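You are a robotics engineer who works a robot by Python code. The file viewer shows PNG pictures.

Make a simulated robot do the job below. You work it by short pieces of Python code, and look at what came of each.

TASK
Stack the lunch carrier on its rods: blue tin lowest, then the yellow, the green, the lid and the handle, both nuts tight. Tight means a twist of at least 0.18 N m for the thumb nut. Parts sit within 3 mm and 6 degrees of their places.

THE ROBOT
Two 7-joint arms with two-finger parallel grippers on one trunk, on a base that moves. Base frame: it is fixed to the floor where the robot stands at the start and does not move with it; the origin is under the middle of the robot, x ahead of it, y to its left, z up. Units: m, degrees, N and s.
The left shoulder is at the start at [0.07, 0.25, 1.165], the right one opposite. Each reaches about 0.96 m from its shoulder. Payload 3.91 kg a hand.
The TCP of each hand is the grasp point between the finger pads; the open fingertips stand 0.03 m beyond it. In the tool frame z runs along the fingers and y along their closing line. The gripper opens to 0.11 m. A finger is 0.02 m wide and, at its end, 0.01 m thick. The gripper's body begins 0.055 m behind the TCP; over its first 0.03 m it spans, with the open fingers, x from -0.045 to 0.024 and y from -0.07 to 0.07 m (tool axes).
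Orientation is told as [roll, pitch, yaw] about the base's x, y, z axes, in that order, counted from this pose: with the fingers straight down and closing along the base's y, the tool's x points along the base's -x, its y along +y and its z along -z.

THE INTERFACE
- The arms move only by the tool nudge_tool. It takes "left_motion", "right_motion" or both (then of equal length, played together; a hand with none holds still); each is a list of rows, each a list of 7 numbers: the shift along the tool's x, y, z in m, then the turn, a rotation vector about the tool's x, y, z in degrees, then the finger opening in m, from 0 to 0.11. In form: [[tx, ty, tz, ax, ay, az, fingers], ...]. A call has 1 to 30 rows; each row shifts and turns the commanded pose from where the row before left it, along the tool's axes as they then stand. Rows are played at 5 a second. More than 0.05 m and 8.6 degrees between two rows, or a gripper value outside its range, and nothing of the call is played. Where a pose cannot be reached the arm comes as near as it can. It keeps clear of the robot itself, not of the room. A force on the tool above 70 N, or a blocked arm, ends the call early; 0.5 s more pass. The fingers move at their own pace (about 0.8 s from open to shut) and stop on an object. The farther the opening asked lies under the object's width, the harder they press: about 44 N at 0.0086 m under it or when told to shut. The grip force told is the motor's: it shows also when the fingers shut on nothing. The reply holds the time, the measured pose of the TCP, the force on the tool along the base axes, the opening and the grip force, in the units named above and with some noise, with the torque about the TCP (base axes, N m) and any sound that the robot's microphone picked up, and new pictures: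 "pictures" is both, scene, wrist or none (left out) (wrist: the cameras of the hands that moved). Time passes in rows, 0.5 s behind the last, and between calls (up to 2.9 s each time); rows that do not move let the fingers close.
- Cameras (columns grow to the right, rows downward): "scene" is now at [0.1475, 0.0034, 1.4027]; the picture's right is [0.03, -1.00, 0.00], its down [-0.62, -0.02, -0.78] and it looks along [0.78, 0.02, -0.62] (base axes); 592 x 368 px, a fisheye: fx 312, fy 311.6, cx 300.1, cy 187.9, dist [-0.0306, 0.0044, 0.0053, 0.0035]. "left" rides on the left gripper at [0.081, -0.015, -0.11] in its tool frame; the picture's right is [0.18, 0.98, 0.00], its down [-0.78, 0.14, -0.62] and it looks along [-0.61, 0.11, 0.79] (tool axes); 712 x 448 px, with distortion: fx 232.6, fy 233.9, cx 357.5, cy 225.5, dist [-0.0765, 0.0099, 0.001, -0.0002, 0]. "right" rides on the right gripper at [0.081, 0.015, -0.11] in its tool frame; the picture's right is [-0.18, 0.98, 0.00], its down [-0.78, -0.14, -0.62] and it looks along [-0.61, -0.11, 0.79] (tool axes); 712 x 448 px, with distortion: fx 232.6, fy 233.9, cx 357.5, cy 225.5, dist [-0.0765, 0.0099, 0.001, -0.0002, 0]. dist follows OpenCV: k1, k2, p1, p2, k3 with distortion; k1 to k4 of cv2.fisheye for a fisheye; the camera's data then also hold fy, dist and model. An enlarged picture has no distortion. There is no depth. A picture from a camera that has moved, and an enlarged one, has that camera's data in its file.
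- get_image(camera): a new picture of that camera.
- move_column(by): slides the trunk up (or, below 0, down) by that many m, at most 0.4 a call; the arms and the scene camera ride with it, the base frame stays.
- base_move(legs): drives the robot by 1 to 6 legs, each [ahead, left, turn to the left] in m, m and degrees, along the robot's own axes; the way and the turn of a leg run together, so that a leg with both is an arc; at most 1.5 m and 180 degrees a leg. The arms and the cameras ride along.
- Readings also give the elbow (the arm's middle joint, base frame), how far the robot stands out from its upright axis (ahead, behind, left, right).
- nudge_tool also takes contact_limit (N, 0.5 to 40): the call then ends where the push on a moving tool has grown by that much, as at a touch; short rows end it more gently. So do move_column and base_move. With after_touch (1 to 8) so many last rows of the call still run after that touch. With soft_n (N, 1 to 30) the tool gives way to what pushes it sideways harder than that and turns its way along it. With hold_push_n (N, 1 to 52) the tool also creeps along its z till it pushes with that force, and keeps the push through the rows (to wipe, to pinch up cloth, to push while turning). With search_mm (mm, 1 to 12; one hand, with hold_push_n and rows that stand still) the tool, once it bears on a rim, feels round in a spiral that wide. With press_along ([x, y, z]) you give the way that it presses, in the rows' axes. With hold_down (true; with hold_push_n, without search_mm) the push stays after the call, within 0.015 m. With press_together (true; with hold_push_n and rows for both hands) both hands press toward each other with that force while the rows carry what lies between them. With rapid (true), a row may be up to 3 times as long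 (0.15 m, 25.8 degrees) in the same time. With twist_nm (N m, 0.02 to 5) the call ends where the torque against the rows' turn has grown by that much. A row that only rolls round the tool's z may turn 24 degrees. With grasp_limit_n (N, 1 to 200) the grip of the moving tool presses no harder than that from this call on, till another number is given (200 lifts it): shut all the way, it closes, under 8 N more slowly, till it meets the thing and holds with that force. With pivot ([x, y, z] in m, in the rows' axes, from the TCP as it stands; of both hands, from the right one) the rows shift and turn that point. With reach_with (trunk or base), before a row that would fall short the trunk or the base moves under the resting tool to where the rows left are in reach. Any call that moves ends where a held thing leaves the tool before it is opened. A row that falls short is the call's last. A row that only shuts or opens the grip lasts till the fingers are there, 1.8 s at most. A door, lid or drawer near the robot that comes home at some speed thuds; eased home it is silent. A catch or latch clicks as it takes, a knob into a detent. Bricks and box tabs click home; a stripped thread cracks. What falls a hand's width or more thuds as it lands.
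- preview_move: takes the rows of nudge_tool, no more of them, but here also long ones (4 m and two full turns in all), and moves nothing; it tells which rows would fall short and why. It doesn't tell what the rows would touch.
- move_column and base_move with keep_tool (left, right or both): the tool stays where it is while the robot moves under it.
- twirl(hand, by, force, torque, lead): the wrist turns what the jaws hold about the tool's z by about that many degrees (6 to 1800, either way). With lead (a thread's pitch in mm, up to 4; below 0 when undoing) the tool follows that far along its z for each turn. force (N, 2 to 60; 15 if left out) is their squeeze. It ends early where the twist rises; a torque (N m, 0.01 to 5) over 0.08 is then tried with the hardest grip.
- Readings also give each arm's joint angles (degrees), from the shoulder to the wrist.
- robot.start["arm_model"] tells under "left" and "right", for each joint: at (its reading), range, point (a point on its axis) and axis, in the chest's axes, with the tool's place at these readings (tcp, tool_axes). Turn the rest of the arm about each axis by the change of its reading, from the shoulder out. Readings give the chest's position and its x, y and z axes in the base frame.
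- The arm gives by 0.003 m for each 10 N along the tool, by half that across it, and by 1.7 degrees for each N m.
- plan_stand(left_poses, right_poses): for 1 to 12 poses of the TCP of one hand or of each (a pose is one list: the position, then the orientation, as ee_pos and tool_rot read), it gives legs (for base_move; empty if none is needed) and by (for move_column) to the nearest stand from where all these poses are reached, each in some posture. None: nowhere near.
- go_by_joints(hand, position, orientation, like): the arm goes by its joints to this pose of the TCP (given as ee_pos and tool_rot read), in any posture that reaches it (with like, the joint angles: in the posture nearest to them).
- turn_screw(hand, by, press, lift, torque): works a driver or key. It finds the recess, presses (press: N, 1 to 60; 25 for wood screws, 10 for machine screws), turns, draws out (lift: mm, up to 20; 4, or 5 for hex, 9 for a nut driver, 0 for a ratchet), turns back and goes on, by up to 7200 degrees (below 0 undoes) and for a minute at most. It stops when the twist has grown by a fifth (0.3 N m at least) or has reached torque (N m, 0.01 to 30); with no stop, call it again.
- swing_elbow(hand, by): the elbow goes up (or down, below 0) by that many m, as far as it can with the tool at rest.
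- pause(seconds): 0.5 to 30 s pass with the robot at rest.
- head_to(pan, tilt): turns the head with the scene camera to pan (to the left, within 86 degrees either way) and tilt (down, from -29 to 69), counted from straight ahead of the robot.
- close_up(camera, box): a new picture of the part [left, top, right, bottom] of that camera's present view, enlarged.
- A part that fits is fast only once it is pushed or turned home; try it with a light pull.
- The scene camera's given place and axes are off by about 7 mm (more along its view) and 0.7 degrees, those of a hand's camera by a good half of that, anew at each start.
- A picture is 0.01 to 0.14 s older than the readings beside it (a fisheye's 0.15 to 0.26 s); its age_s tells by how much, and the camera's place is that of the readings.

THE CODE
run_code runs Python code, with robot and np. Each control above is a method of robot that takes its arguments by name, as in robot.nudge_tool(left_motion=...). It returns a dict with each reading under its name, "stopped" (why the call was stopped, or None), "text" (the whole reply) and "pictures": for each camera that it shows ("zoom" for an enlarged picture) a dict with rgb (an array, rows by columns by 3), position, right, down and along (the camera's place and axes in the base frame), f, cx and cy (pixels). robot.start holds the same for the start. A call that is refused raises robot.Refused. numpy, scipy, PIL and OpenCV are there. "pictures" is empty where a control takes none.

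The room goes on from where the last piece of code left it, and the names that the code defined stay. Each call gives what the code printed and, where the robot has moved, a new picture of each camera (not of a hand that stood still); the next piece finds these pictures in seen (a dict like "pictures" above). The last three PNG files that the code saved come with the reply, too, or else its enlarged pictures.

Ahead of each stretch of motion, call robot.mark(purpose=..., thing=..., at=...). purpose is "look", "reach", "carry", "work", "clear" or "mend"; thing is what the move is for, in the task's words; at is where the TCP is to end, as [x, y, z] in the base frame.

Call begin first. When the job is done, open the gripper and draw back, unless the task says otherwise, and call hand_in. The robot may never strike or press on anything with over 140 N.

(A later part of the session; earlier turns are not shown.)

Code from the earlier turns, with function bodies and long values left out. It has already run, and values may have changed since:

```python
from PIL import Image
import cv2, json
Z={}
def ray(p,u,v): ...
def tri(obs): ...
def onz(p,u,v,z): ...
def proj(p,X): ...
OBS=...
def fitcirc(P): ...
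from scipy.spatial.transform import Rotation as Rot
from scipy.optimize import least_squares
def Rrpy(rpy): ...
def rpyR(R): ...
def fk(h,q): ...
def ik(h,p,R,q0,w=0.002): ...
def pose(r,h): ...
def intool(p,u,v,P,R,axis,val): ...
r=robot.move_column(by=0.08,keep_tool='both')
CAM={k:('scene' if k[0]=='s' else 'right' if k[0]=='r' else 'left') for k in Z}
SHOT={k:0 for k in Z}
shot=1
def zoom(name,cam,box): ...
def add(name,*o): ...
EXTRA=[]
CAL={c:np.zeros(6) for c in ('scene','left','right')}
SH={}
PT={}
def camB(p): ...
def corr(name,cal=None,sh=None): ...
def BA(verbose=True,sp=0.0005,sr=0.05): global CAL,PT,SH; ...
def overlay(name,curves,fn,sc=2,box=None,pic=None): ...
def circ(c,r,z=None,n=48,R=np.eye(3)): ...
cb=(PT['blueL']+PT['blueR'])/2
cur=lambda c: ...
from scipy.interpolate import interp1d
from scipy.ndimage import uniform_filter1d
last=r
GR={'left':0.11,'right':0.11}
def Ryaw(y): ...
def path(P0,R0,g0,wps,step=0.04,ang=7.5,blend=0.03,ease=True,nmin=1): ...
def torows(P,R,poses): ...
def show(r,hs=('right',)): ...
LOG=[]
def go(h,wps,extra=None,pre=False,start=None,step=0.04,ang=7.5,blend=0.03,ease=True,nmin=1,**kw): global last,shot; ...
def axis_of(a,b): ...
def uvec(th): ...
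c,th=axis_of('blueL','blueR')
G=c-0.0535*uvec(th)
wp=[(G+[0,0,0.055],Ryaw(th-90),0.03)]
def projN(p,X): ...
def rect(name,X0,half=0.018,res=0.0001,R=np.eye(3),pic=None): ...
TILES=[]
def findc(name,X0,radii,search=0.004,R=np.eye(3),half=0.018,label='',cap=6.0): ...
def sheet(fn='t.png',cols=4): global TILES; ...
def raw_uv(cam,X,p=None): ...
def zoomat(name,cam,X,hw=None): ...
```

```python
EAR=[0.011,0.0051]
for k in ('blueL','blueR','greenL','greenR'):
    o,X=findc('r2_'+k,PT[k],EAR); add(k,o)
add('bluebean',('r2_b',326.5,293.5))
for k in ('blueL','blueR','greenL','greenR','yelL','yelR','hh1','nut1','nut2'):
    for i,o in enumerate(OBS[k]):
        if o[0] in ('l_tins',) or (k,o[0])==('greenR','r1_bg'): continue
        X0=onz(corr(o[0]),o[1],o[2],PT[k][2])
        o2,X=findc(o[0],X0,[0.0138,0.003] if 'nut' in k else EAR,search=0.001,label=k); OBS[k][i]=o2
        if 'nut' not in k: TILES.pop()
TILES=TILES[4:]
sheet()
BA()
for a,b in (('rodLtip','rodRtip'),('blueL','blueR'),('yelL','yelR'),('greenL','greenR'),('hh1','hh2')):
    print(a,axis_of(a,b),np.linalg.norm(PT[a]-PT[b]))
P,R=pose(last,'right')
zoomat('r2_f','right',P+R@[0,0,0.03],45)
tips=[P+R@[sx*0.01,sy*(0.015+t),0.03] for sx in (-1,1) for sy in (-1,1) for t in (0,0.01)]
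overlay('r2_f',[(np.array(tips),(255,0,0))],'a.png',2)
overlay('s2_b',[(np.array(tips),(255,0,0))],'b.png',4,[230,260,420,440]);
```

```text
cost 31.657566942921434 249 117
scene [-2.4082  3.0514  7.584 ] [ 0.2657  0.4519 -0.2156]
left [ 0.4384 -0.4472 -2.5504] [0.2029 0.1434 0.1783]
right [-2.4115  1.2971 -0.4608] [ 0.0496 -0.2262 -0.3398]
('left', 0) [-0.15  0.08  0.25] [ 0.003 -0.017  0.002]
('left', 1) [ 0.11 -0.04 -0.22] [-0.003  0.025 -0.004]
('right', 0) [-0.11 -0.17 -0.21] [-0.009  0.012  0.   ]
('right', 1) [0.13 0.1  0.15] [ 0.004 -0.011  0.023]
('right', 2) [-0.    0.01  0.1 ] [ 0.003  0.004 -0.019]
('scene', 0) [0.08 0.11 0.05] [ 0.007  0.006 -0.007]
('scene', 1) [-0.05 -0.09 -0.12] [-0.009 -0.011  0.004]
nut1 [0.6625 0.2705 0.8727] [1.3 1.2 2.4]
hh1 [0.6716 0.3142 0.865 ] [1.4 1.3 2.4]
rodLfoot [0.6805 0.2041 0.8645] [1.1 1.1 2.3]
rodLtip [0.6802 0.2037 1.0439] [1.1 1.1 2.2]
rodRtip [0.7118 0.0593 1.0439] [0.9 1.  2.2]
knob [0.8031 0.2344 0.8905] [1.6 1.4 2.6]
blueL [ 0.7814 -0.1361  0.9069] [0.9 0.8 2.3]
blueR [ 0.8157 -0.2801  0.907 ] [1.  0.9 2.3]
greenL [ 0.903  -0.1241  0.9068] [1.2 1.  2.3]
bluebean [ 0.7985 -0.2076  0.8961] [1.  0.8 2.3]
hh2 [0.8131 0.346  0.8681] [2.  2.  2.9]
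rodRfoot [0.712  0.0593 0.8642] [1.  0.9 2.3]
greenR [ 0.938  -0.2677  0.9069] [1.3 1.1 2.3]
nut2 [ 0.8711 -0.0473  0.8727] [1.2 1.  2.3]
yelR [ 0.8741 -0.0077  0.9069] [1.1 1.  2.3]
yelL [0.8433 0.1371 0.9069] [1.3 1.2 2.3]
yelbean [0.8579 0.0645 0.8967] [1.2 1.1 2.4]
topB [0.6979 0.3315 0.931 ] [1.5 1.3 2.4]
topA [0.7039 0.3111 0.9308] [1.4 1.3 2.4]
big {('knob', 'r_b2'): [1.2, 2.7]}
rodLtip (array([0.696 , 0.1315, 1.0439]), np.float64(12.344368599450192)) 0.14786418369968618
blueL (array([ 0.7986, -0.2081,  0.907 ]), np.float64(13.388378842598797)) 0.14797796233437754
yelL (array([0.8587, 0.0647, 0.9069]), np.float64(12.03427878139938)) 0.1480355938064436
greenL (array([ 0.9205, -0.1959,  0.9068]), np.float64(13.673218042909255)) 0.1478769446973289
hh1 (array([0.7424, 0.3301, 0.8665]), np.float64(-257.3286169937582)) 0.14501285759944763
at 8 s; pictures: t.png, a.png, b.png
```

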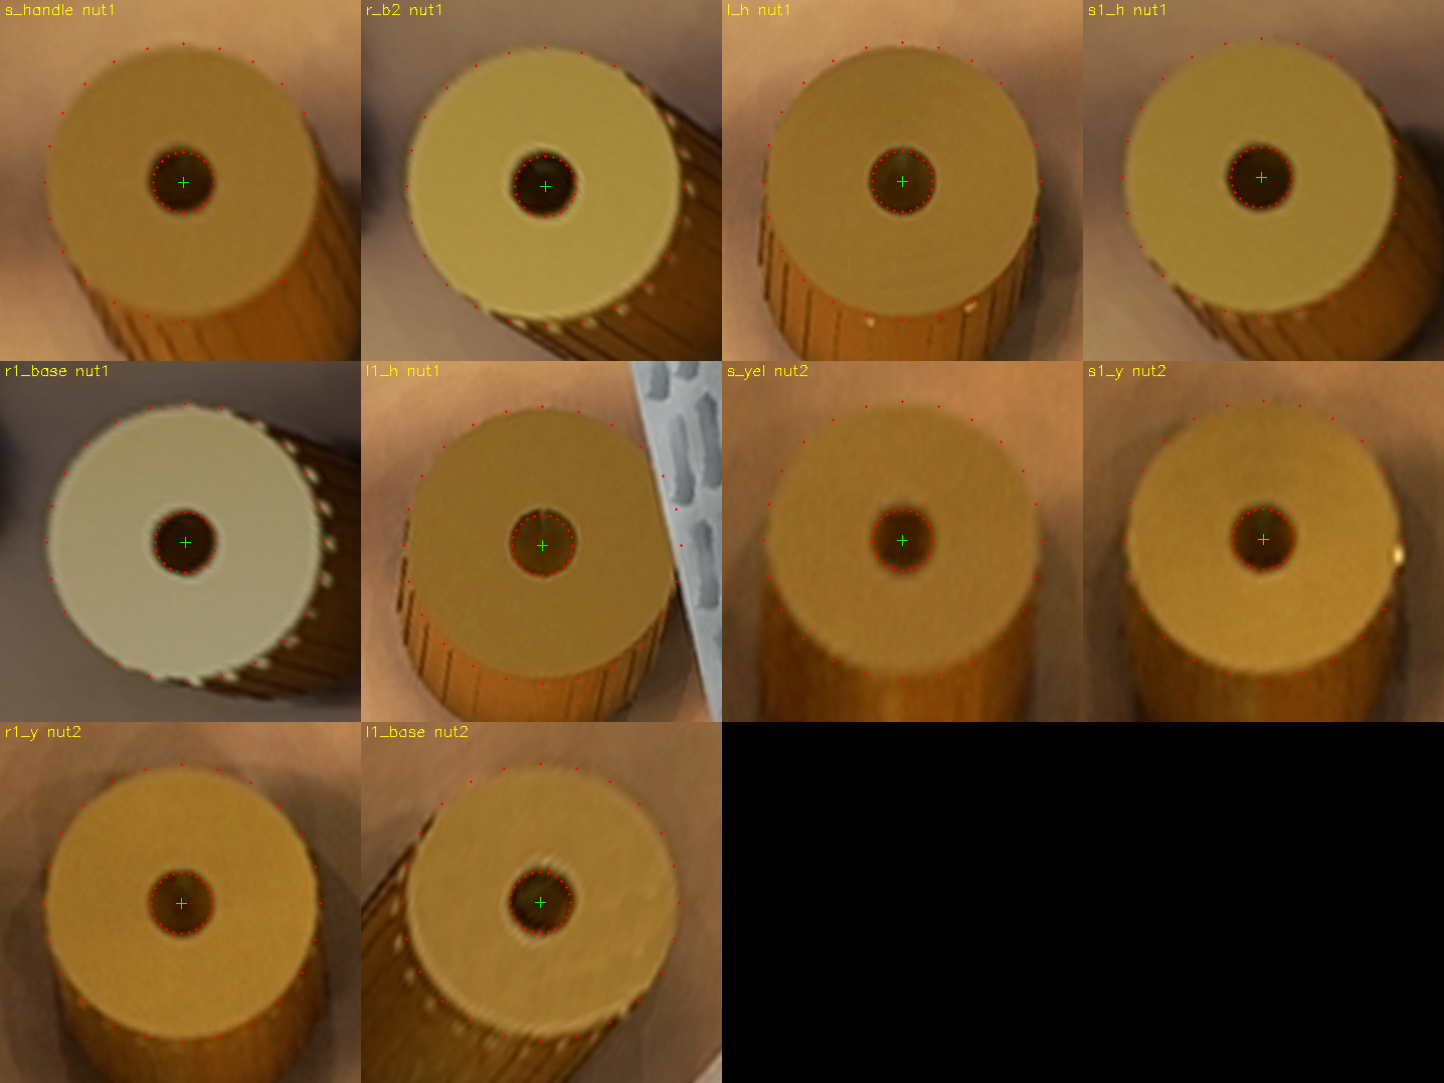

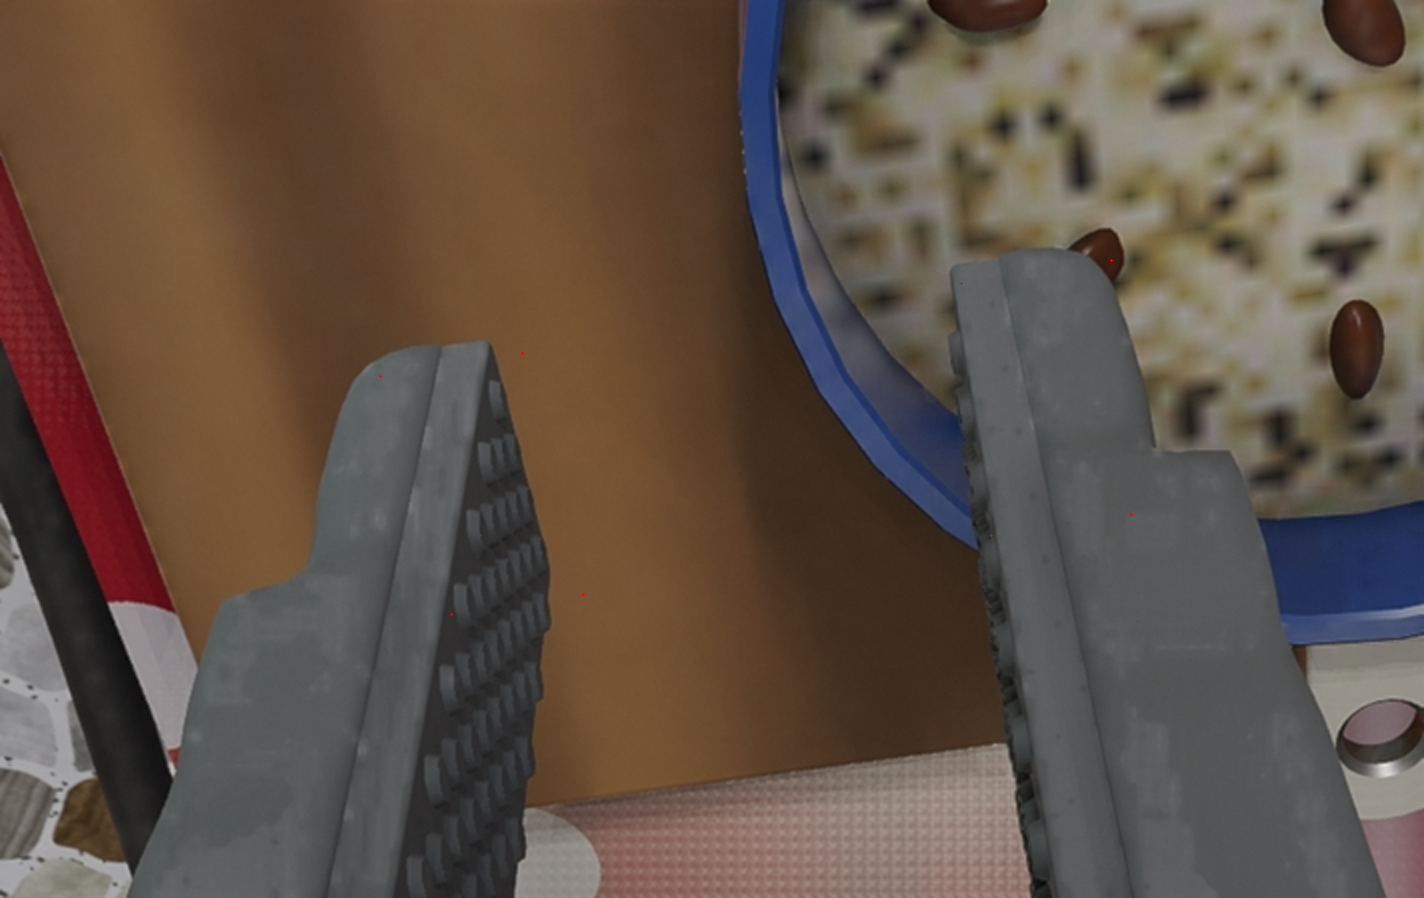

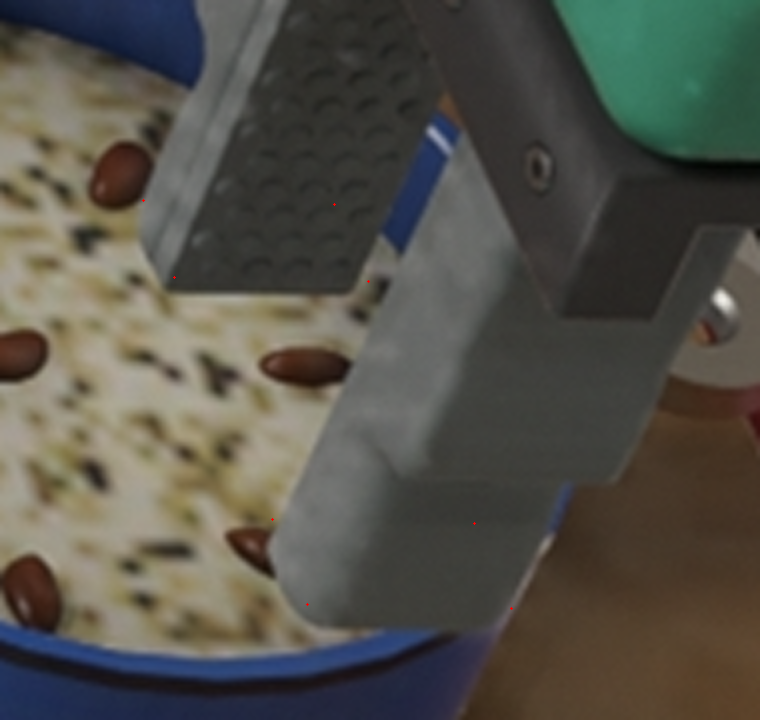

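```python
TOBS=[]; FP=np.array([0.0098,0.0007,0.0])
def tobs(pic,u,v,h,sx,sy,r=None):
    r=r or last; P,R=pose(r,h); TOBS.append((pic,u,v,h,P,R,r[h+'_gripper_width'],sx,sy))
tobs('r2_f',487/2,341/2,'right',1,-1); tobs('r2_f',953/2,266/2,'right',1,1); tobs('r2_f',549/2,567/2,'right',-1,-1)
tobs('s2_b',230+166/4-0.4,260+292/4-0.4,'right',1,1); tobs('s2_b',230+354/4-0.4,260+294/4-0.4,'right',-1,1)
for k in ('blueL','greenL'):
    o,X=findc('s2_b',PT[k],EAR,search=0.002); add(k,o)
add('bluebean',('s2_b',232.5,348.5)); TILES=[]
def BA(verbose=True,sp=0.0004,sr=0.04,only=None):
    global CAL,SH,PT,FP
    names=[k for k in OBS if len({(CAM[o[0]],SHOT[o[0]]) for o in OBS[k]})>=2]
    pics=sorted({o[0] for k in names for o in OBS[k]}|{t[0] for t in TOBS}); shots=sorted({(CAM[n],SHOT[n]) for n in pics}); cams=['scene','left','right']
    x0=np.r_[FP,np.concatenate([CAL[c] for c in cams]),np.concatenate([SH.get(s,np.zeros(6)) for s in shots]),np.concatenate([PT[k] if k in PT else tri(OBS[k])[0] for k in names])]
    def un(x):
        fp=x[:3]; x=x[3:]
        cal={c:x[6*i:6*i+6] for i,c in enumerate(cams)}; sh={s:x[18+6*i:24+6*i] for i,s in enumerate(shots)}; b=18+6*len(shots)
        return cal,sh,{k:x[b+3*i:b+3*i+3] for i,k in enumerate(names)},fp
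    cache={}
    def cc(n,cal,sh):
        key=(n,cal[CAM[n]].tobytes(),sh[(CAM[n],SHOT[n])].tobytes())
        if key not in cache: cache[key]=corr(n,cal,sh)
        return cache[key]
    def f(x,det=False):
        cal,sh,X,fp=un(x); C={n:cc(n,cal,sh) for n in pics}; res=[];D={}
        for k in names:
            for n,u,v in OBS[k]:
                e=proj(C[n],X[k])-[u,v]; D[(k,n)]=e
                mm=Z[n]['f']/np.linalg.norm(X[k]-Z[n]['position'])/1000
                res.append(e/np.hypot(0.8,0.15*mm))
        for n,u,v,h,P,R,w,sx,sy in TOBS:
            Xf=P+R@[sx*fp[0],sy*(w/2+fp[1]),0.03+fp[2]]
            e=proj(C[n],Xf)-[u,v]; D[('tip',n,sx,sy)]=e; mm=Z[n]['f']/np.linalg.norm(Xf-Z[n]['position'])/1000
            res.append(e/np.hypot(0.8,0.25*mm))
        if det: return D
        res.append((fp-[0.0098,0.0007,0])/[0.0004,0.0005,0.0005])
        for c in cams:
            s=1 if c=='scene' else 0.6
            res.append(cal[c]/(s*np.r_[0.004,0.004,0.006,[np.radians(0.45)]*3]))
        for s in shots: res.append(sh[s]/np.r_[[sp]*3,[np.radians(sr)]*3])
        for e in EXTRA: res.append(e(X))
        return np.concatenate(res)
    s=least_squares(f,x0,x_scale=0.001,loss='soft_l1',f_scale=2.0,max_nfev=15)
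    CAL,SH,PT_,FP=un(s.x); PT.update(PT_); cov=np.linalg.inv(s.jac.T@s.jac); _,_,SD,_=un(np.sqrt(np.diag(cov)))
    if verbose:
        print('cost',s.cost,len(s.fun),len(x0),'FP',FP*1000)
        for c in cams: print(c,CAL[c][:3]*1000,np.degrees(CAL[c][3:]))
        for k,v in SH.items():
            if k[1]>=shot-2: print(k,np.round(v[:3]*1000,2),np.round(np.degrees(v[3:]),3))
        for k in (only or names): print(k,PT[k],np.round(SD[k]*1000,1))
        print('big',{k:np.round(e,1).tolist() for k,e in f(s.x,True).items() if np.linalg.norm(e)>2.5})
BA()
print(axis_of('blueL','blueR'))
```

```text
cost 50.302748277106886 274 126 FP [9.6203 1.2098 0.1487]
scene [-3.2663  1.0262  6.2908] [ 0.2868  0.5002 -0.2921]
left [ 0.6107  1.0123 -4.11  ] [0.1792 0.1625 0.1043]
right [-0.9936  3.003  -2.7785] [-0.0149 -0.3386 -0.4155]
('left', 0) [-0.15  0.1   0.27] [ 0.001 -0.018  0.001]
('left', 1) [ 0.16 -0.05 -0.21] [-0.002  0.022 -0.001]
('right', 0) [-0.14 -0.27 -0.16] [-0.006  0.014 -0.01 ]
('right', 1) [ 0.29 -0.05  0.14] [-0.007 -0.019  0.019]
('right', 2) [0.33 0.16 0.09] [ 0.006 -0.006 -0.007]
('scene', 0) [0.07 0.12 0.07] [ 0.013  0.006 -0.008]
('scene', 1) [-0.04 -0.06 -0.07] [-0.012 -0.016  0.01 ]
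('scene', 2) [ 0.01 -0.04 -0.03] [-0.002  0.004 -0.004]
nut1 [0.6632 0.2708 0.8746] [0.9 0.8 1. ]
hh1 [0.6725 0.3146 0.8667] [1.  0.9 1.1]
rodLfoot [0.6812 0.2044 0.8664] [0.8 0.7 1. ]
rodLtip [0.6806 0.2042 1.0462] [0.8 0.8 0.9]
rodRtip [0.7125 0.0597 1.0463] [0.7 0.6 0.9]
knob [0.8041 0.2349 0.8925] [1.2 1.  1.3]
blueL [ 0.7829 -0.136   0.9091] [0.3 0.4 0.8]
blueR [ 0.8173 -0.2804  0.9092] [0.4 0.5 0.9]
greenL [ 0.9047 -0.1239  0.9089] [0.6 0.5 0.9]
bluebean [ 0.8    -0.2077  0.8983] [0.4 0.4 0.9]
hh2 [0.8142 0.3466 0.8697] [1.5 1.5 1.7]
rodRfoot [0.7129 0.0595 0.8663] [0.7 0.6 1. ]
greenR [ 0.9398 -0.268   0.909 ] [0.7 0.6 0.9]
nut2 [ 0.8726 -0.0471  0.8746] [0.7 0.5 1. ]
yelR [ 0.8754 -0.0073  0.9091] [0.7 0.6 0.9]
yelL [0.8442 0.1375 0.9091] [0.9 0.7 0.9]
yelbean [0.859  0.0649 0.8988] [0.8 0.6 1. ]
topB [0.6987 0.332  0.9328] [1.1 1.  1.1]
topA [0.7046 0.3116 0.9326] [1.  0.9 1.1]
big {('knob', 'r_b2'): [1.3, 2.8]}
(array([ 0.8001, -0.2082,  0.9091]), np.float64(13.420486233097336))
at 8 s; pictures: none, as the robot has not moved
```

```python
def tin_grasp(a,b):
    c,th=axis_of(a,b); G=c-0.0535*uvec(th); G[2]=c[2]+0.007+0.03-0.0145; return G,th
G,th=tin_grasp('blueL','blueR'); print(G,th)
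robot.mark(purpose='reach',thing='blue tin',at=G.tolist())
go('right',[(G,Ryaw(th-90),0.02)],step=0.02,extra=[[0,0,0,0,0,0,0.0],[0,0,0,0,0,0,0.0]]);
```

```text
[ 0.7481 -0.2206  0.9316] 13.420486233097336
stopped: None clock 10.0
right [0.7471, -0.2204, 0.9307] [0.1, 0.0, -76.5] F [-0.6, 1.2, -0.8] T [-0.04, 0.06, 0.03] w 0.0033 44.3 q [77.8, 53.8, -92.8, 105.1, -100.7, 79.6, -38.0] el [0.574, -0.5462, 1.1919]
  > left_mean force: [0.09, -0.18, 0.03]
  > right_mean force: [-0.04, 0.7, 0.6]
  > right joints allow a turn about the tool's z of: [210.0, -130.0]
err mm [-0.9533  0.197  -0.9371] deg [ 0.0233 -0.0973  0.0795]
at 10 s; pictures: scene, right
```

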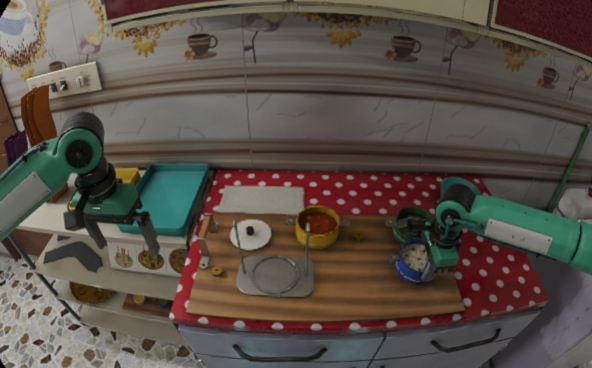

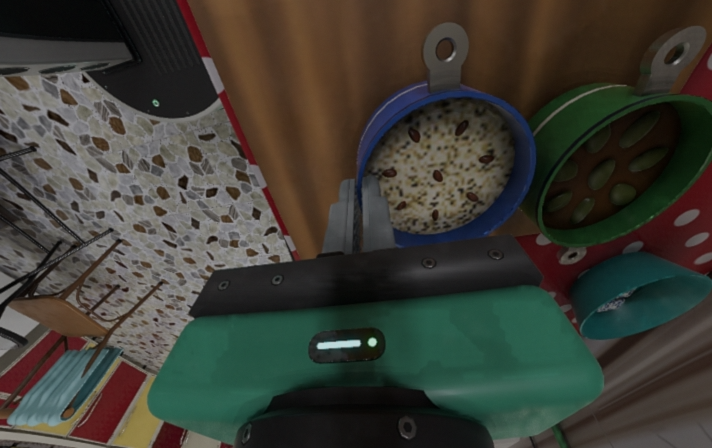

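```python
for k in ('blueL','greenL','greenR'):
    zoomat('r3_'+k,'right',PT[k]); o,X=findc('r3_'+k,PT[k],EAR,label=k); print(k,o,1000*(X-PT[k]))
    if k!='blueL': add(k,o)
    else: earL0=X
zoom('r3_b','right',[345,80,545,250]); zoomat('s3_b','scene',cb)
for k in ('blueL','greenL'):
    o,X=findc('s3_b',PT[k],EAR,label=k); print(k,o,1000*(X-PT[k]))
add('greenL',o)
sheet()
P,R=pose(last,'right'); print('ear in tool',R.T@(earL0-P))
cb=axis_of('blueL','blueR')[0]
overlay('r3_b',[(circ(cb,0.0555,cb[2]+0.007),(255,0,0)),(circ(cb,0.0525,cb[2]+0.007),(255,255,0))],'a.png',2);
```

```text
blueL ('r3_blueL', 367.45907967886154, 237.84199738004304) [-0.1 -0.6  0. ]
greenL ('r3_greenL', 435.35393809750394, 222.70694770510477) [ 0.2 -0.2  0. ]
greenR ('r3_greenR', 350.20147229786994, 212.75415534056444) [ 0.7 -0.8  0. ]
r3_b 2.45 times (449, 712, 3) 570.0 121.6 386.4 [ 0.7416 -0.1395  1.0415]
blueL ('s3_b', 103.19948013375563, 274.98831651606986) [ 0.  -0.1  0. ]
greenL ('s3_b', 81.64237984026312, 86.74839501218892) [0.1 0.  0. ]
ear in tool [0.0732 0.0542 0.0217]
at 10 s; pictures: t.png, a.png
```

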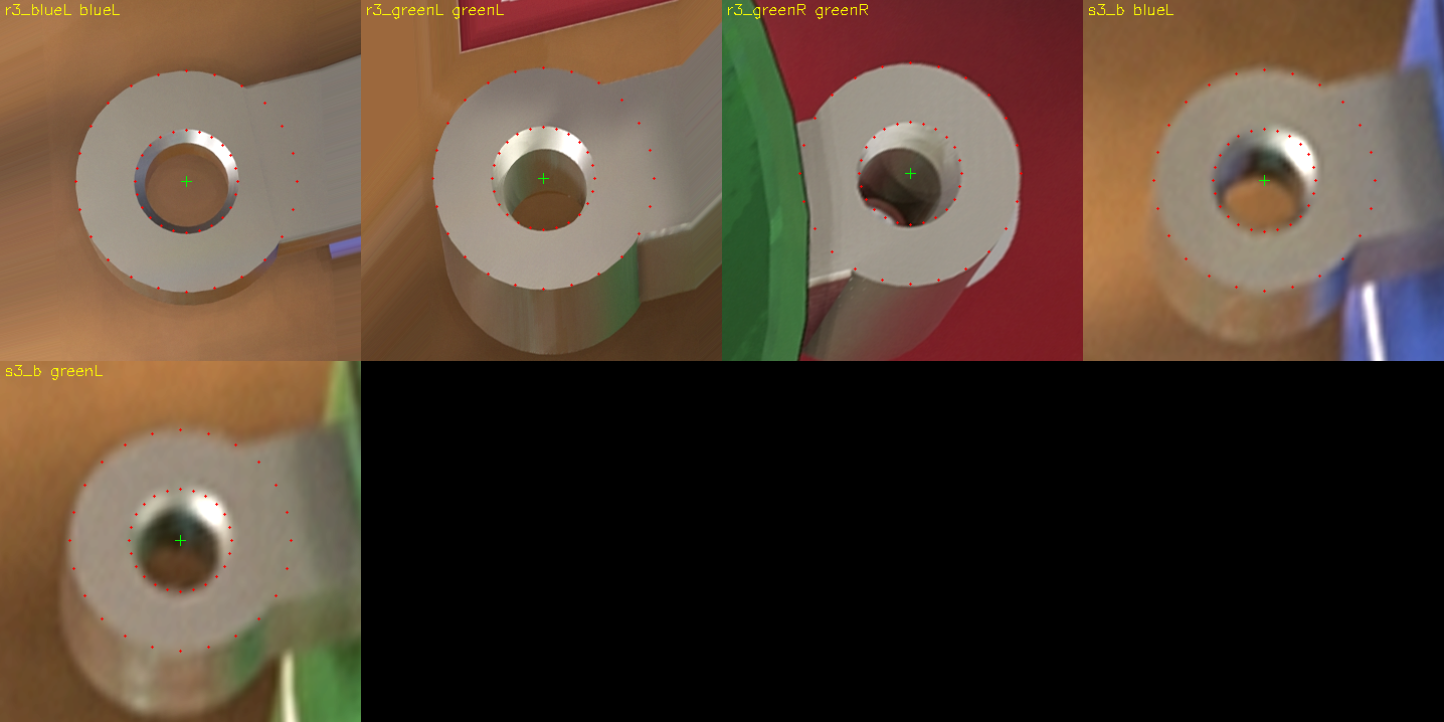

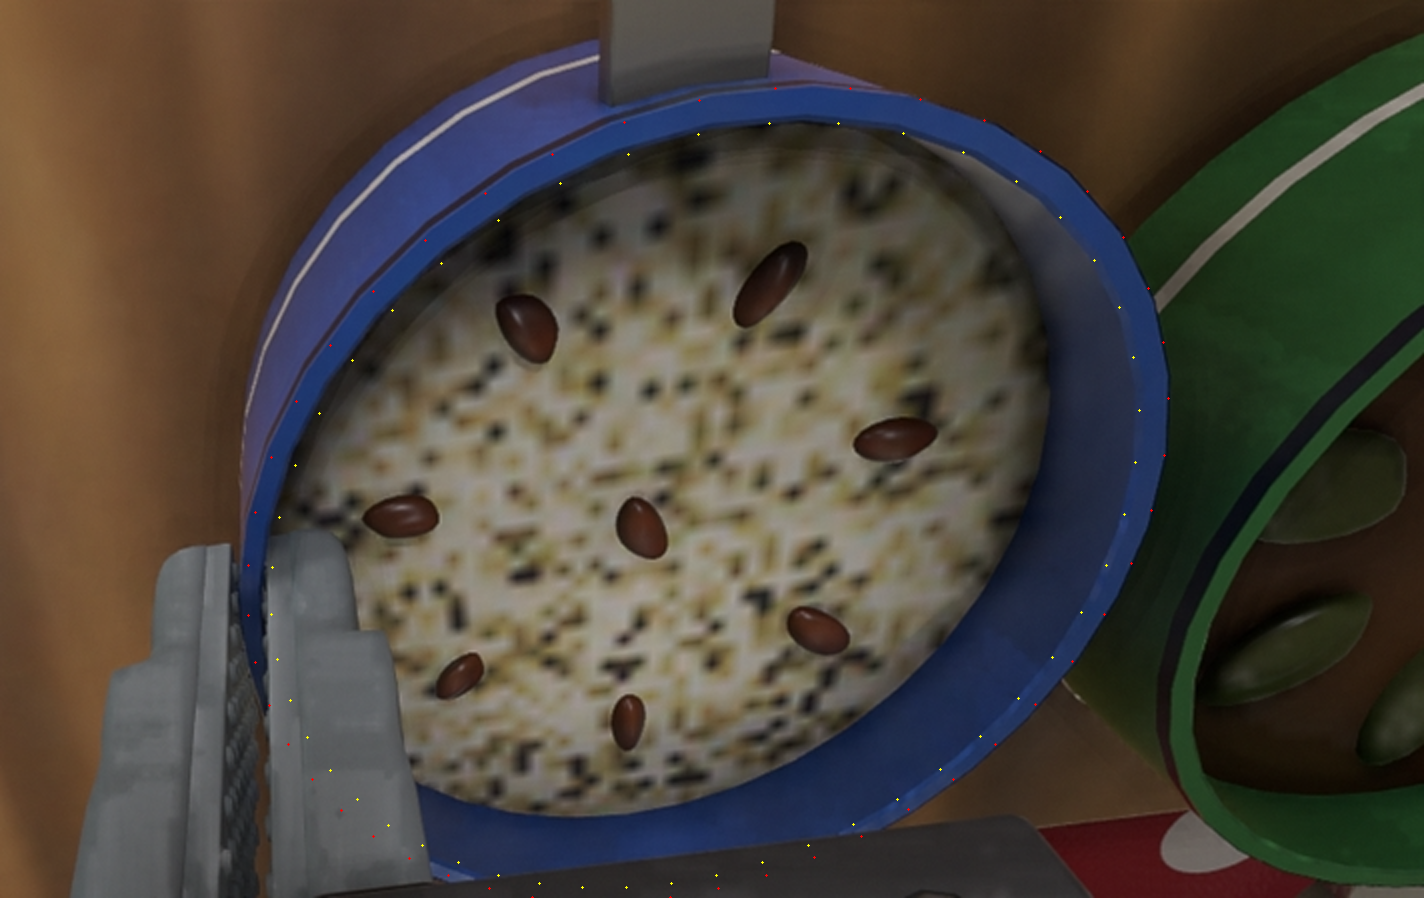

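```python
zoom('s3_top1','scene',[60,0,330,110]); zoom('s3_top2','scene',[290,0,592,130])
```

```text
s3_top1 1.43 times (592, 592, 3) 447.2 542.0 565.7 [ 0.282  -0.033   1.4852]
s3_top2 0.87 times (592, 592, 3) 271.3 10.0 581.6 [ 0.282  -0.033   1.4852]
at 10 s; pictures: 062_zoom.png, 063_zoom.png
```

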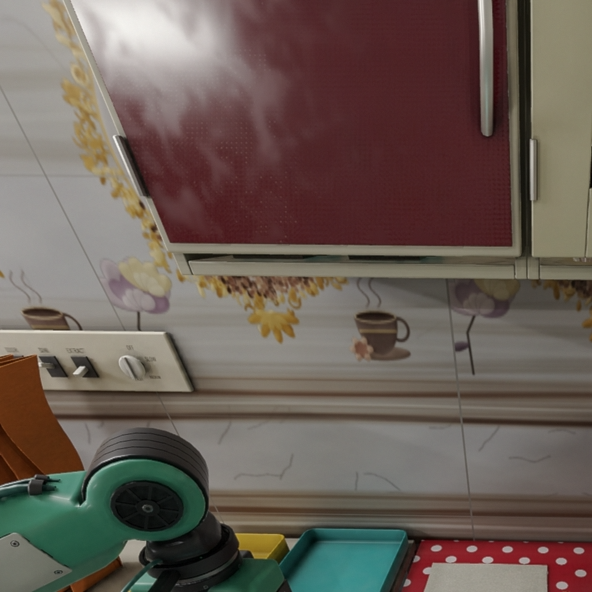

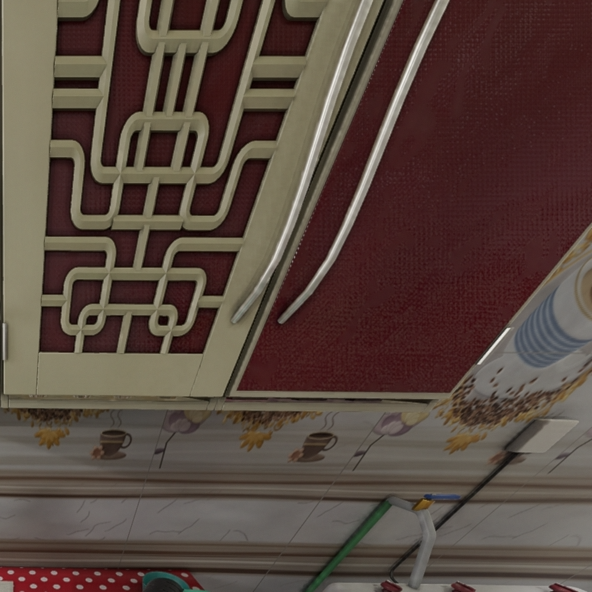

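```python
for o in ([('s_top1',296,337),('s3_top1',170,252)],[('s_top1',529,343),('s3_top1',520,255)],[('s_top1',505,265),('s3_top1',487,135)],[('s_top1',309,353),('s3_top1',192,274)]):
    X,e=tri(o); print(X,e,'u',X@uvec(13))
```

```text
[0.7595 0.5146 1.4475] [np.float64(0.3), np.float64(0.3)] u 0.8558190317111096
[0.8625 0.1443 1.4451] [np.float64(0.6), np.float64(0.6)] u 0.8728947382809636
[0.8376 0.166  1.54  ] [np.float64(0.1), np.float64(0.1)] u 0.8534816817509349
[0.7796 0.5206 1.4265] [np.float64(1.5), np.float64(1.5)] u 0.8766971609127403
at 10 s; pictures: none, as the robot has not moved
```

```python
def uv2(u,v,z): return u*uvec(13)+v*uvec(103)+np.array([0,0,z])
def touv(X): return np.array([X@uvec(13),X@uvec(103),X[2]])
cr,thr=axis_of('rodLtip','rodRtip'); print(cr,thr,touv(cr))
H=cr-0.0542*uvec(thr); H[2]=1.092
P,R=pose(last,'right'); a=touv(P); b=touv(H)
wp=[(P+[0,0,0.07],None),(uv2(a[0]-0.01,-0.30,1.10),None),(uv2(b[0]+0.005,-0.21,1.137),Ryaw(thr-90)),(uv2(b[0],b[1]+0.003,1.137),None),(H,None)]
go('right',wp,pre=True,step=0.032,blend=0.02)
robot.mark(purpose='carry',thing='blue tin',at=[H[0],H[1],0.94])
go('right',wp,step=0.032,blend=0.02);
```

```text
[0.6965 0.1319 1.0462] 12.454995092857516 [ 0.7083 -0.0281  1.0462]
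18 every row is in reach
stopped: stopped in row 7 (right hand): the held thing left the tool; the commanded pose is now the measured one clock 11.7
right [0.7346, -0.1867, 1.0453] [0.2, -0.2, -76.5] F [0.7, 0.6, -0.4] T [0.06, 0.02, -0.04] w 0.0 33.9 q [87.1, 51.5, -87.7, 109.4, -92.1, 90.5, -32.5] el [0.5888, -0.5297, 1.2366]
  > right joints allow a turn about the tool's z of: [200.0, -140.0]
  > stopped in row 7 (right hand): the held thing left the tool; the commanded pose is now the measured one
err mm [  91.0163 -306.9458  -46.7   ] deg [-0.15   -0.2398  1.0454]
at 12 s; pictures: scene, right
```

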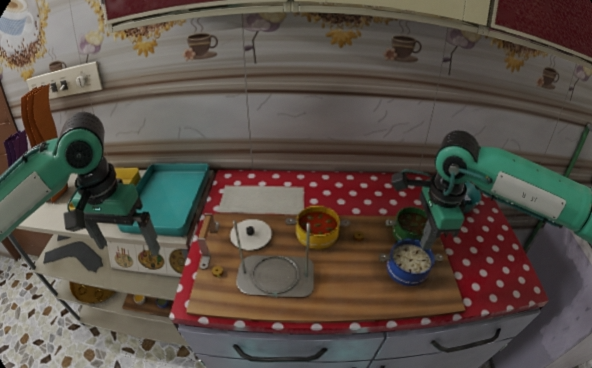

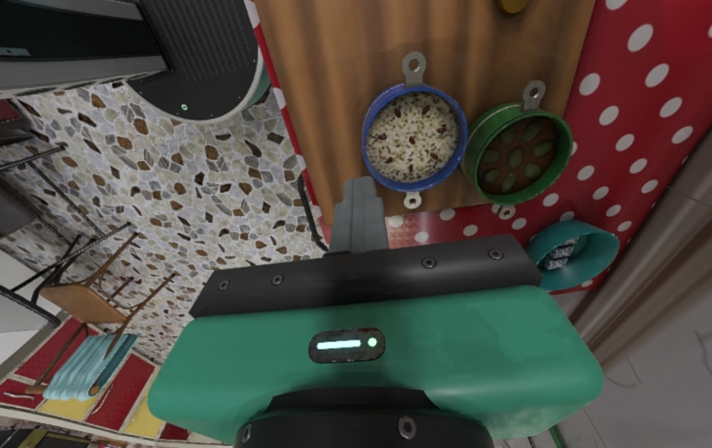

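```python
print(last['text'])
zoom('s4_b','scene',[370,200,460,290]); zoom('r4_b','right',[350,40,480,220]); zoom('r4_f','right',[320,160,400,260])
```

```text
clock: 11.7
left_ee_pos: [0.5125, 0.341, 1.1199]
left_tool_rot: [0.0, 0.2, 13.1]
left_wrist_force: [-0.2, 0.0, 0.3]
left_wrist_torque: [0.01, -0.01, -0.02]
left_gripper_width: 0.1101
left_finger_force: 0.1
left_joint angles: [73.7, 65.2, -59.7, 124.5, 93.1, -106.4, 57.9]
left_elbow: [0.2419, 0.575, 1.2092]
right_ee_pos: [0.7346, -0.1867, 1.0453]
right_tool_rot: [0.2, -0.2, -76.5]
right_wrist_force: [0.7, 0.6, -0.4]
right_wrist_torque: [0.06, 0.02, -0.04]
right_gripper_width: 0.0
right_finger_force: 33.9
right_joint angles: [87.1, 51.5, -87.7, 109.4, -92.1, 90.5, -32.5]
right_elbow: [0.5888, -0.5297, 1.2366]
right joints allow a turn about the tool's z of: [200.0, -140.0]
trunk travel left (down, up): [-0.683, 0.257]
robot x, y, heading: [0.1386, -0.0681, 13.1]
stands out: [0.609, 0.29, 0.686, 0.624]
chest position: [0.1429, -0.0698, 1.2467]
chest axes: [[0.9742, 0.2258, -0.0035], [-0.2258, 0.9742, 0.0007], [0.0035, 0.0001, 1.0]]
head pan, tilt: [1.6, 38.4]
stopped in row 7 (right hand): the held thing left the tool; the commanded pose is now the measured one
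s4_b 5.18 times (592, 592, 3) 1615.9 -369.1 -43.5 [ 0.2822 -0.0343  1.4858]
r4_b 2.32 times (449, 712, 3) 540.0 211.9 461.7 [ 0.7278 -0.1039  1.1567]
r4_f 4.48 times (449, 712, 3) 1042.0 344.6 294.7 [ 0.7278 -0.1039  1.1567]
at 12 s; pictures: 067_zoom.png, 068_zoom.png, 069_zoom.png
```

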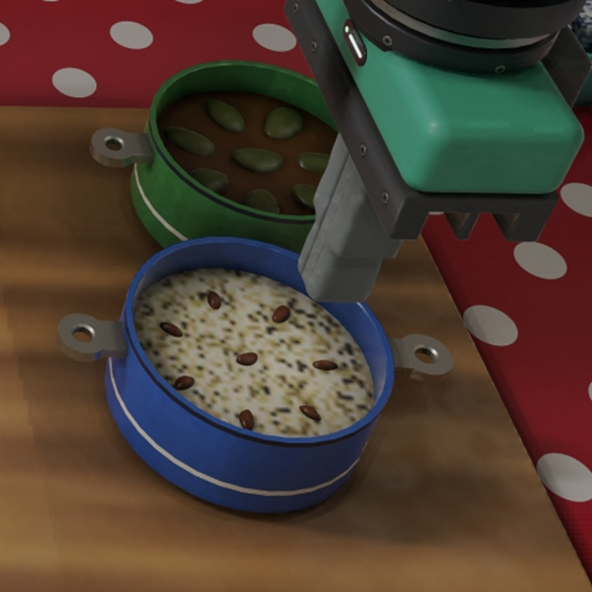

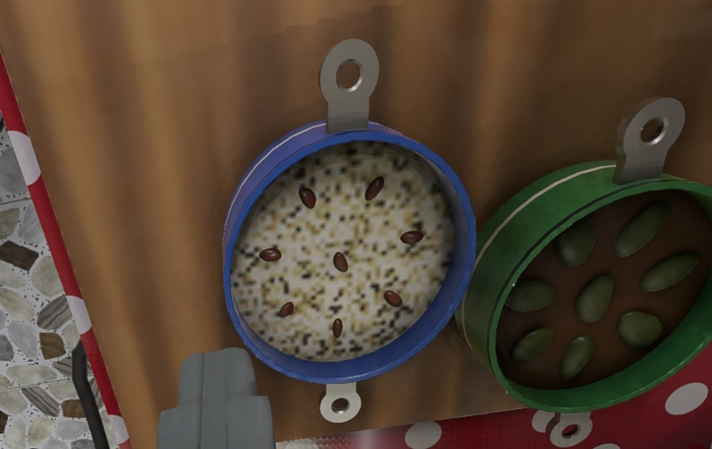

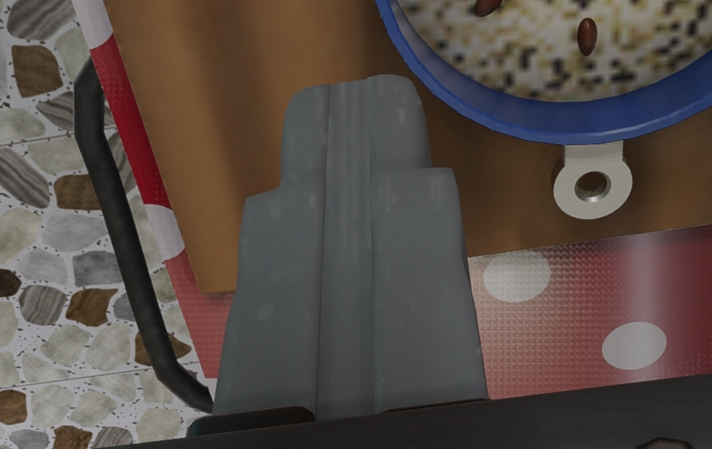

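```python
for k,o in {'bL':[('s4_b',83,333),('r4_b',349,75)],'bR':[('s4_b',426,354),('r4_b',340,405)],'gL':[('s4_b',114,143),('r4_b',652,130)]}.items():
    X,e=tri([(corr(n),u,v) for n,u,v in o]); print(k,X,e,X-PT[{'bL':'blueL','bR':'blueR','gL':'greenL'}[k]])
P,R=pose(LOG[1][2],'right')
ps=path(P,R,0,wp,0.032,7.5,0.02)
for p in ps[:9]: print(p[0],touv(p[0]-P))
```

```text
bL [ 0.7772 -0.1133  0.9119] [np.float64(1.1), np.float64(1.1)] [-0.0056  0.0227  0.0029]
bR [ 0.8052 -0.2594  0.909 ] [np.float64(1.5), np.float64(1.5)] [-0.0121  0.021  -0.0003]
gL [ 0.896  -0.1233  0.9174] [np.float64(1.0), np.float64(1.0)] [-0.0086  0.0007  0.0085]
[ 0.7471 -0.2204  0.9416] [ 0.     -0.      0.0109]
[ 0.7471 -0.2204  0.971 ] [ 0.     -0.      0.0403]
[ 0.7457 -0.2166  1.0015] [-0.0005  0.004   0.0708]
[ 0.7396 -0.1997  1.027 ] [-0.0026  0.0219  0.0963]
[ 0.7326 -0.1803  1.0515] [-0.0051  0.0423  0.1208]
[ 0.7256 -0.161   1.076 ] [-0.0076  0.0628  0.1453]
[ 0.7182 -0.1401  1.0984] [-0.0101  0.0847  0.1677]
[ 0.709  -0.1134  1.1123] [-0.0131  0.1128  0.1816]
[ 0.6994 -0.0854  1.1245] [-0.0161  0.1423  0.1938]
at 12 s; pictures: none, as the robot has not moved
```

```python
zE=PT['blueL'][2]
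X0={'bL':onz(corr('s4_b'),83,333,zE),'bR':onz(corr('s4_b'),426,354,zE),'gL':onz(corr('s4_b'),114,143,zE),'gR':PT['greenR']}
for k in X0:
    if k!='gR': o,X=findc('s4_b',X0[k],EAR,label=k); print(k,'scene',X)
    p=zoomat('r4_'+k,'right',X0[k]); o,X=findc('r4_'+k,X0[k],EAR,label=k,search=0.006); print(k,'hand ',X,p['position'],p['age_s'])
print(PT['greenL'],PT['greenR'])
sheet()
P,R=pose(LOG[0][2],'right')
for y in (-0.06,-0.03,0,0.03): print(y,intool(corr('s2_b'),549,180,P,R,1,y),intool(corr('s2_b'),543,255,P,R,1,y))
```

```text
bL scene [ 0.7798 -0.1146  0.9091]
bL hand  [ 0.7781 -0.1124  0.9091] [ 0.7278 -0.1039  1.1567] 0.043
bR scene [ 0.8064 -0.2607  0.9091]
bR hand  [ 0.8048 -0.2581  0.9091] [ 0.7278 -0.1039  1.1567] 0.043
gL scene [ 0.905  -0.1254  0.9091]
gL hand  [ 0.903  -0.1231  0.9091] [ 0.7278 -0.1039  1.1567] 0.043
gR hand  [ 0.9382 -0.267   0.909 ] [ 0.7278 -0.1039  1.1567] 0.043
[ 0.9047 -0.1239  0.9089] [ 0.9398 -0.268   0.909 ]
-0.06 [-0.0033 -0.06   -0.1403] [-0.0148 -0.06   -0.1059]
-0.03 [-0.0292 -0.03   -0.1097] [-0.0417 -0.03   -0.0723]
0 [-0.0551  0.     -0.0791] [-0.0686  0.     -0.0387]
0.03 [-0.081   0.03   -0.0485] [-0.0956  0.03   -0.0051]
at 12 s; pictures: t.png
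```

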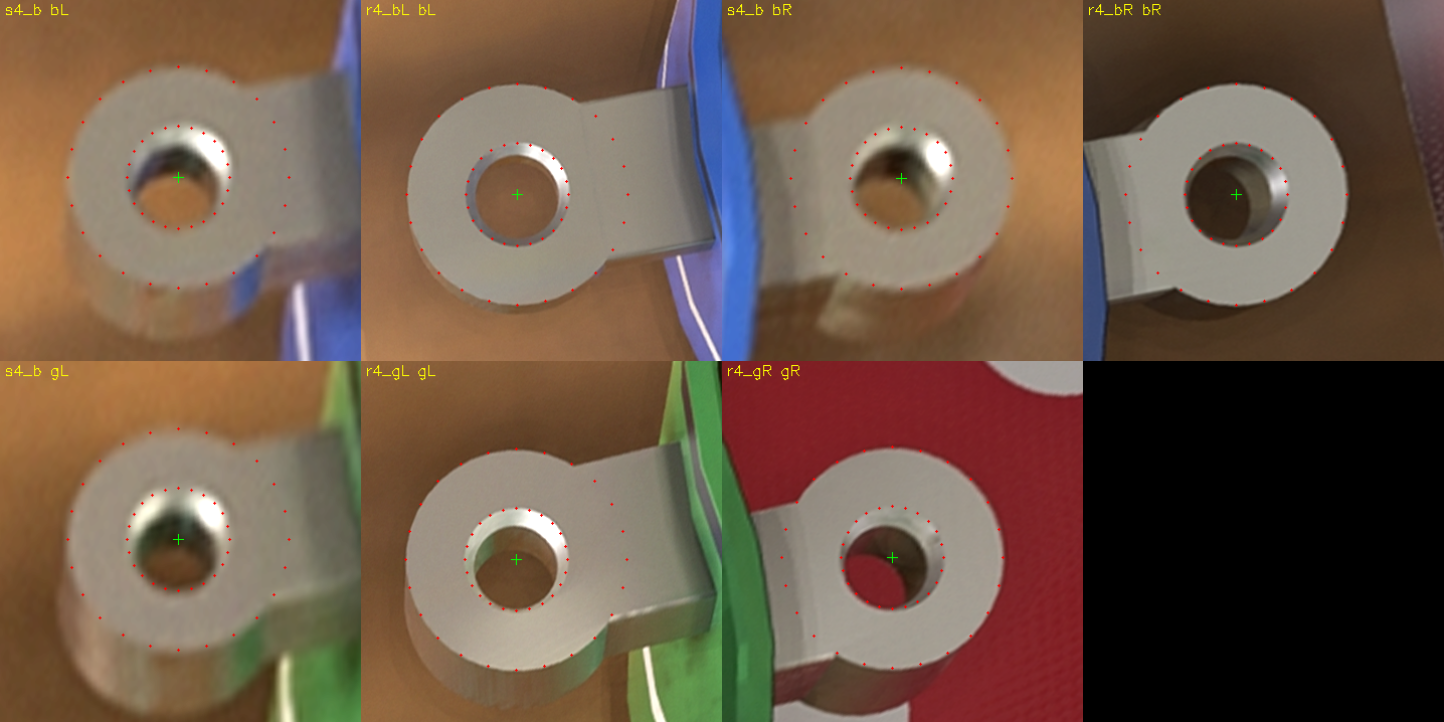

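```python
STILL=lambda g,n=2:[[0,0,0,0,0,0,g]]*n
cB=np.array([0.7931,-0.1862,0.9091]); thB=10.3; DEL=22
G=cB+[0,0,0.006+0.03-0.0135]
robot.mark(purpose='mend',thing='blue tin',at=G.tolist())
GR['right']=0.0
go('right',[(G+[0,0,0.05],Ryaw(thB-90-DEL),0.068),(G,None,0.068)],step=0.025,blend=0.015,extra=STILL(0.068,1)+STILL(0.095,3));
```

```text
stopped: None clock 18.8
right [0.7929, -0.1867, 0.933] [-0.1, 0.1, -101.7] F [-0.4, 1.1, -0.9] T [0.01, -0.02, -0.02] w 0.0872 0.1 q [78.4, 46.4, -91.7, 95.0, -99.1, 80.3, -15.8] el [0.6026, -0.5025, 1.1863]
  > left_mean force: [-0.07, -0.12, -0.07]
  > right_mean force: [-0.34, 0.33, -0.36]
  > right joints allow a turn about the tool's z of: [190.0, -150.0]
err mm [-0.2 -0.5  1.4] deg [0.1182 0.0776 0.0001]
at 19 s; pictures: scene, right
```

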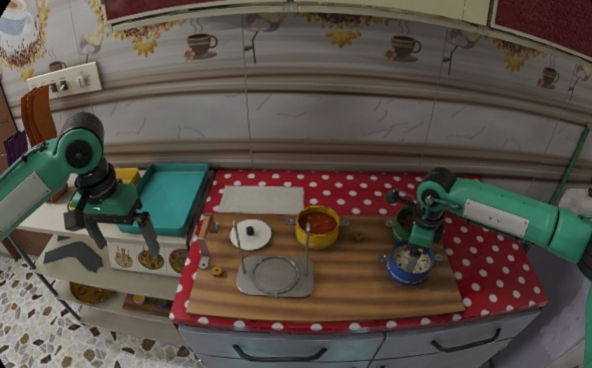

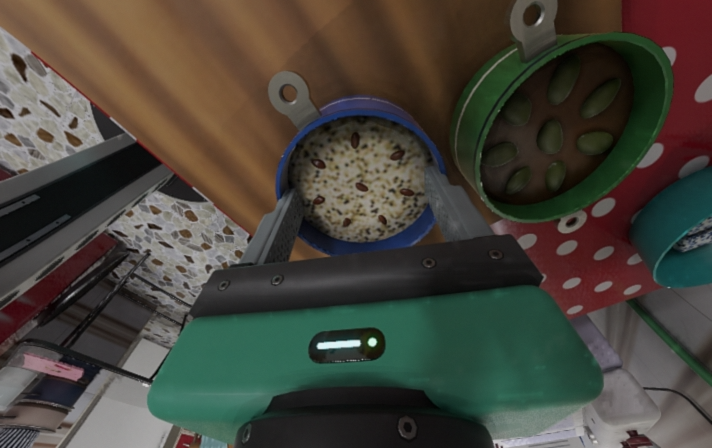

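```python
zoom('r5_b','right',[260,60,460,260])
P5,R5=pose(last,'right')
eL=cB+0.0742*uvec(thB+90)
zoomat('r5_bL','right',eL); o,X=findc('r5_bL',eL,EAR); print('ear in tool',R5.T@(X-P5),o)
robot.mark(purpose='mend',thing='blue tin',at=(P5+[0,0,0.008]).tolist())
go('right',[(P5+[0,0,0.008],None)],step=0.004,extra=STILL(0.095,5))
zoom('r6_b','right',[260,60,460,260]); zoomat('s6_b','scene',cB);
```

```text
r5_b 2.15 times (449, 712, 3) 499.2 350.0 374.2 [ 0.8224 -0.1097  1.0413]
ear in tool [ 0.0694 -0.0282  0.0241] ('r5_bL', 397.1653087319703, 214.12721818417083)
stopped: None clock 23.2
right [0.7926, -0.1861, 0.9394] [-0.1, 0.1, -101.7] F [0.6, -0.8, -2.2] T [0.01, 0.01, 0.01] w 0.0872 0.0 q [78.9, 46.5, -91.4, 95.3, -98.7, 81.0, -15.7] el [0.604, -0.5042, 1.1899]
  > left_mean force: [-0.23, -0.11, 0.23]
  > right_mean force: [-0.2, 0.18, -2.83]
  > right joints allow a turn about the tool's z of: [190.0, -150.0]
err mm [-0.3  0.6 -1.6] deg [0. 0. 0.]
r6_b 2.15 times (449, 712, 3) 499.2 350.0 374.2 [ 0.8224 -0.1085  1.0496]
at 24 s; pictures: scene, right, 082_zoom.png, 084_zoom.png, 086_zoom.png
```

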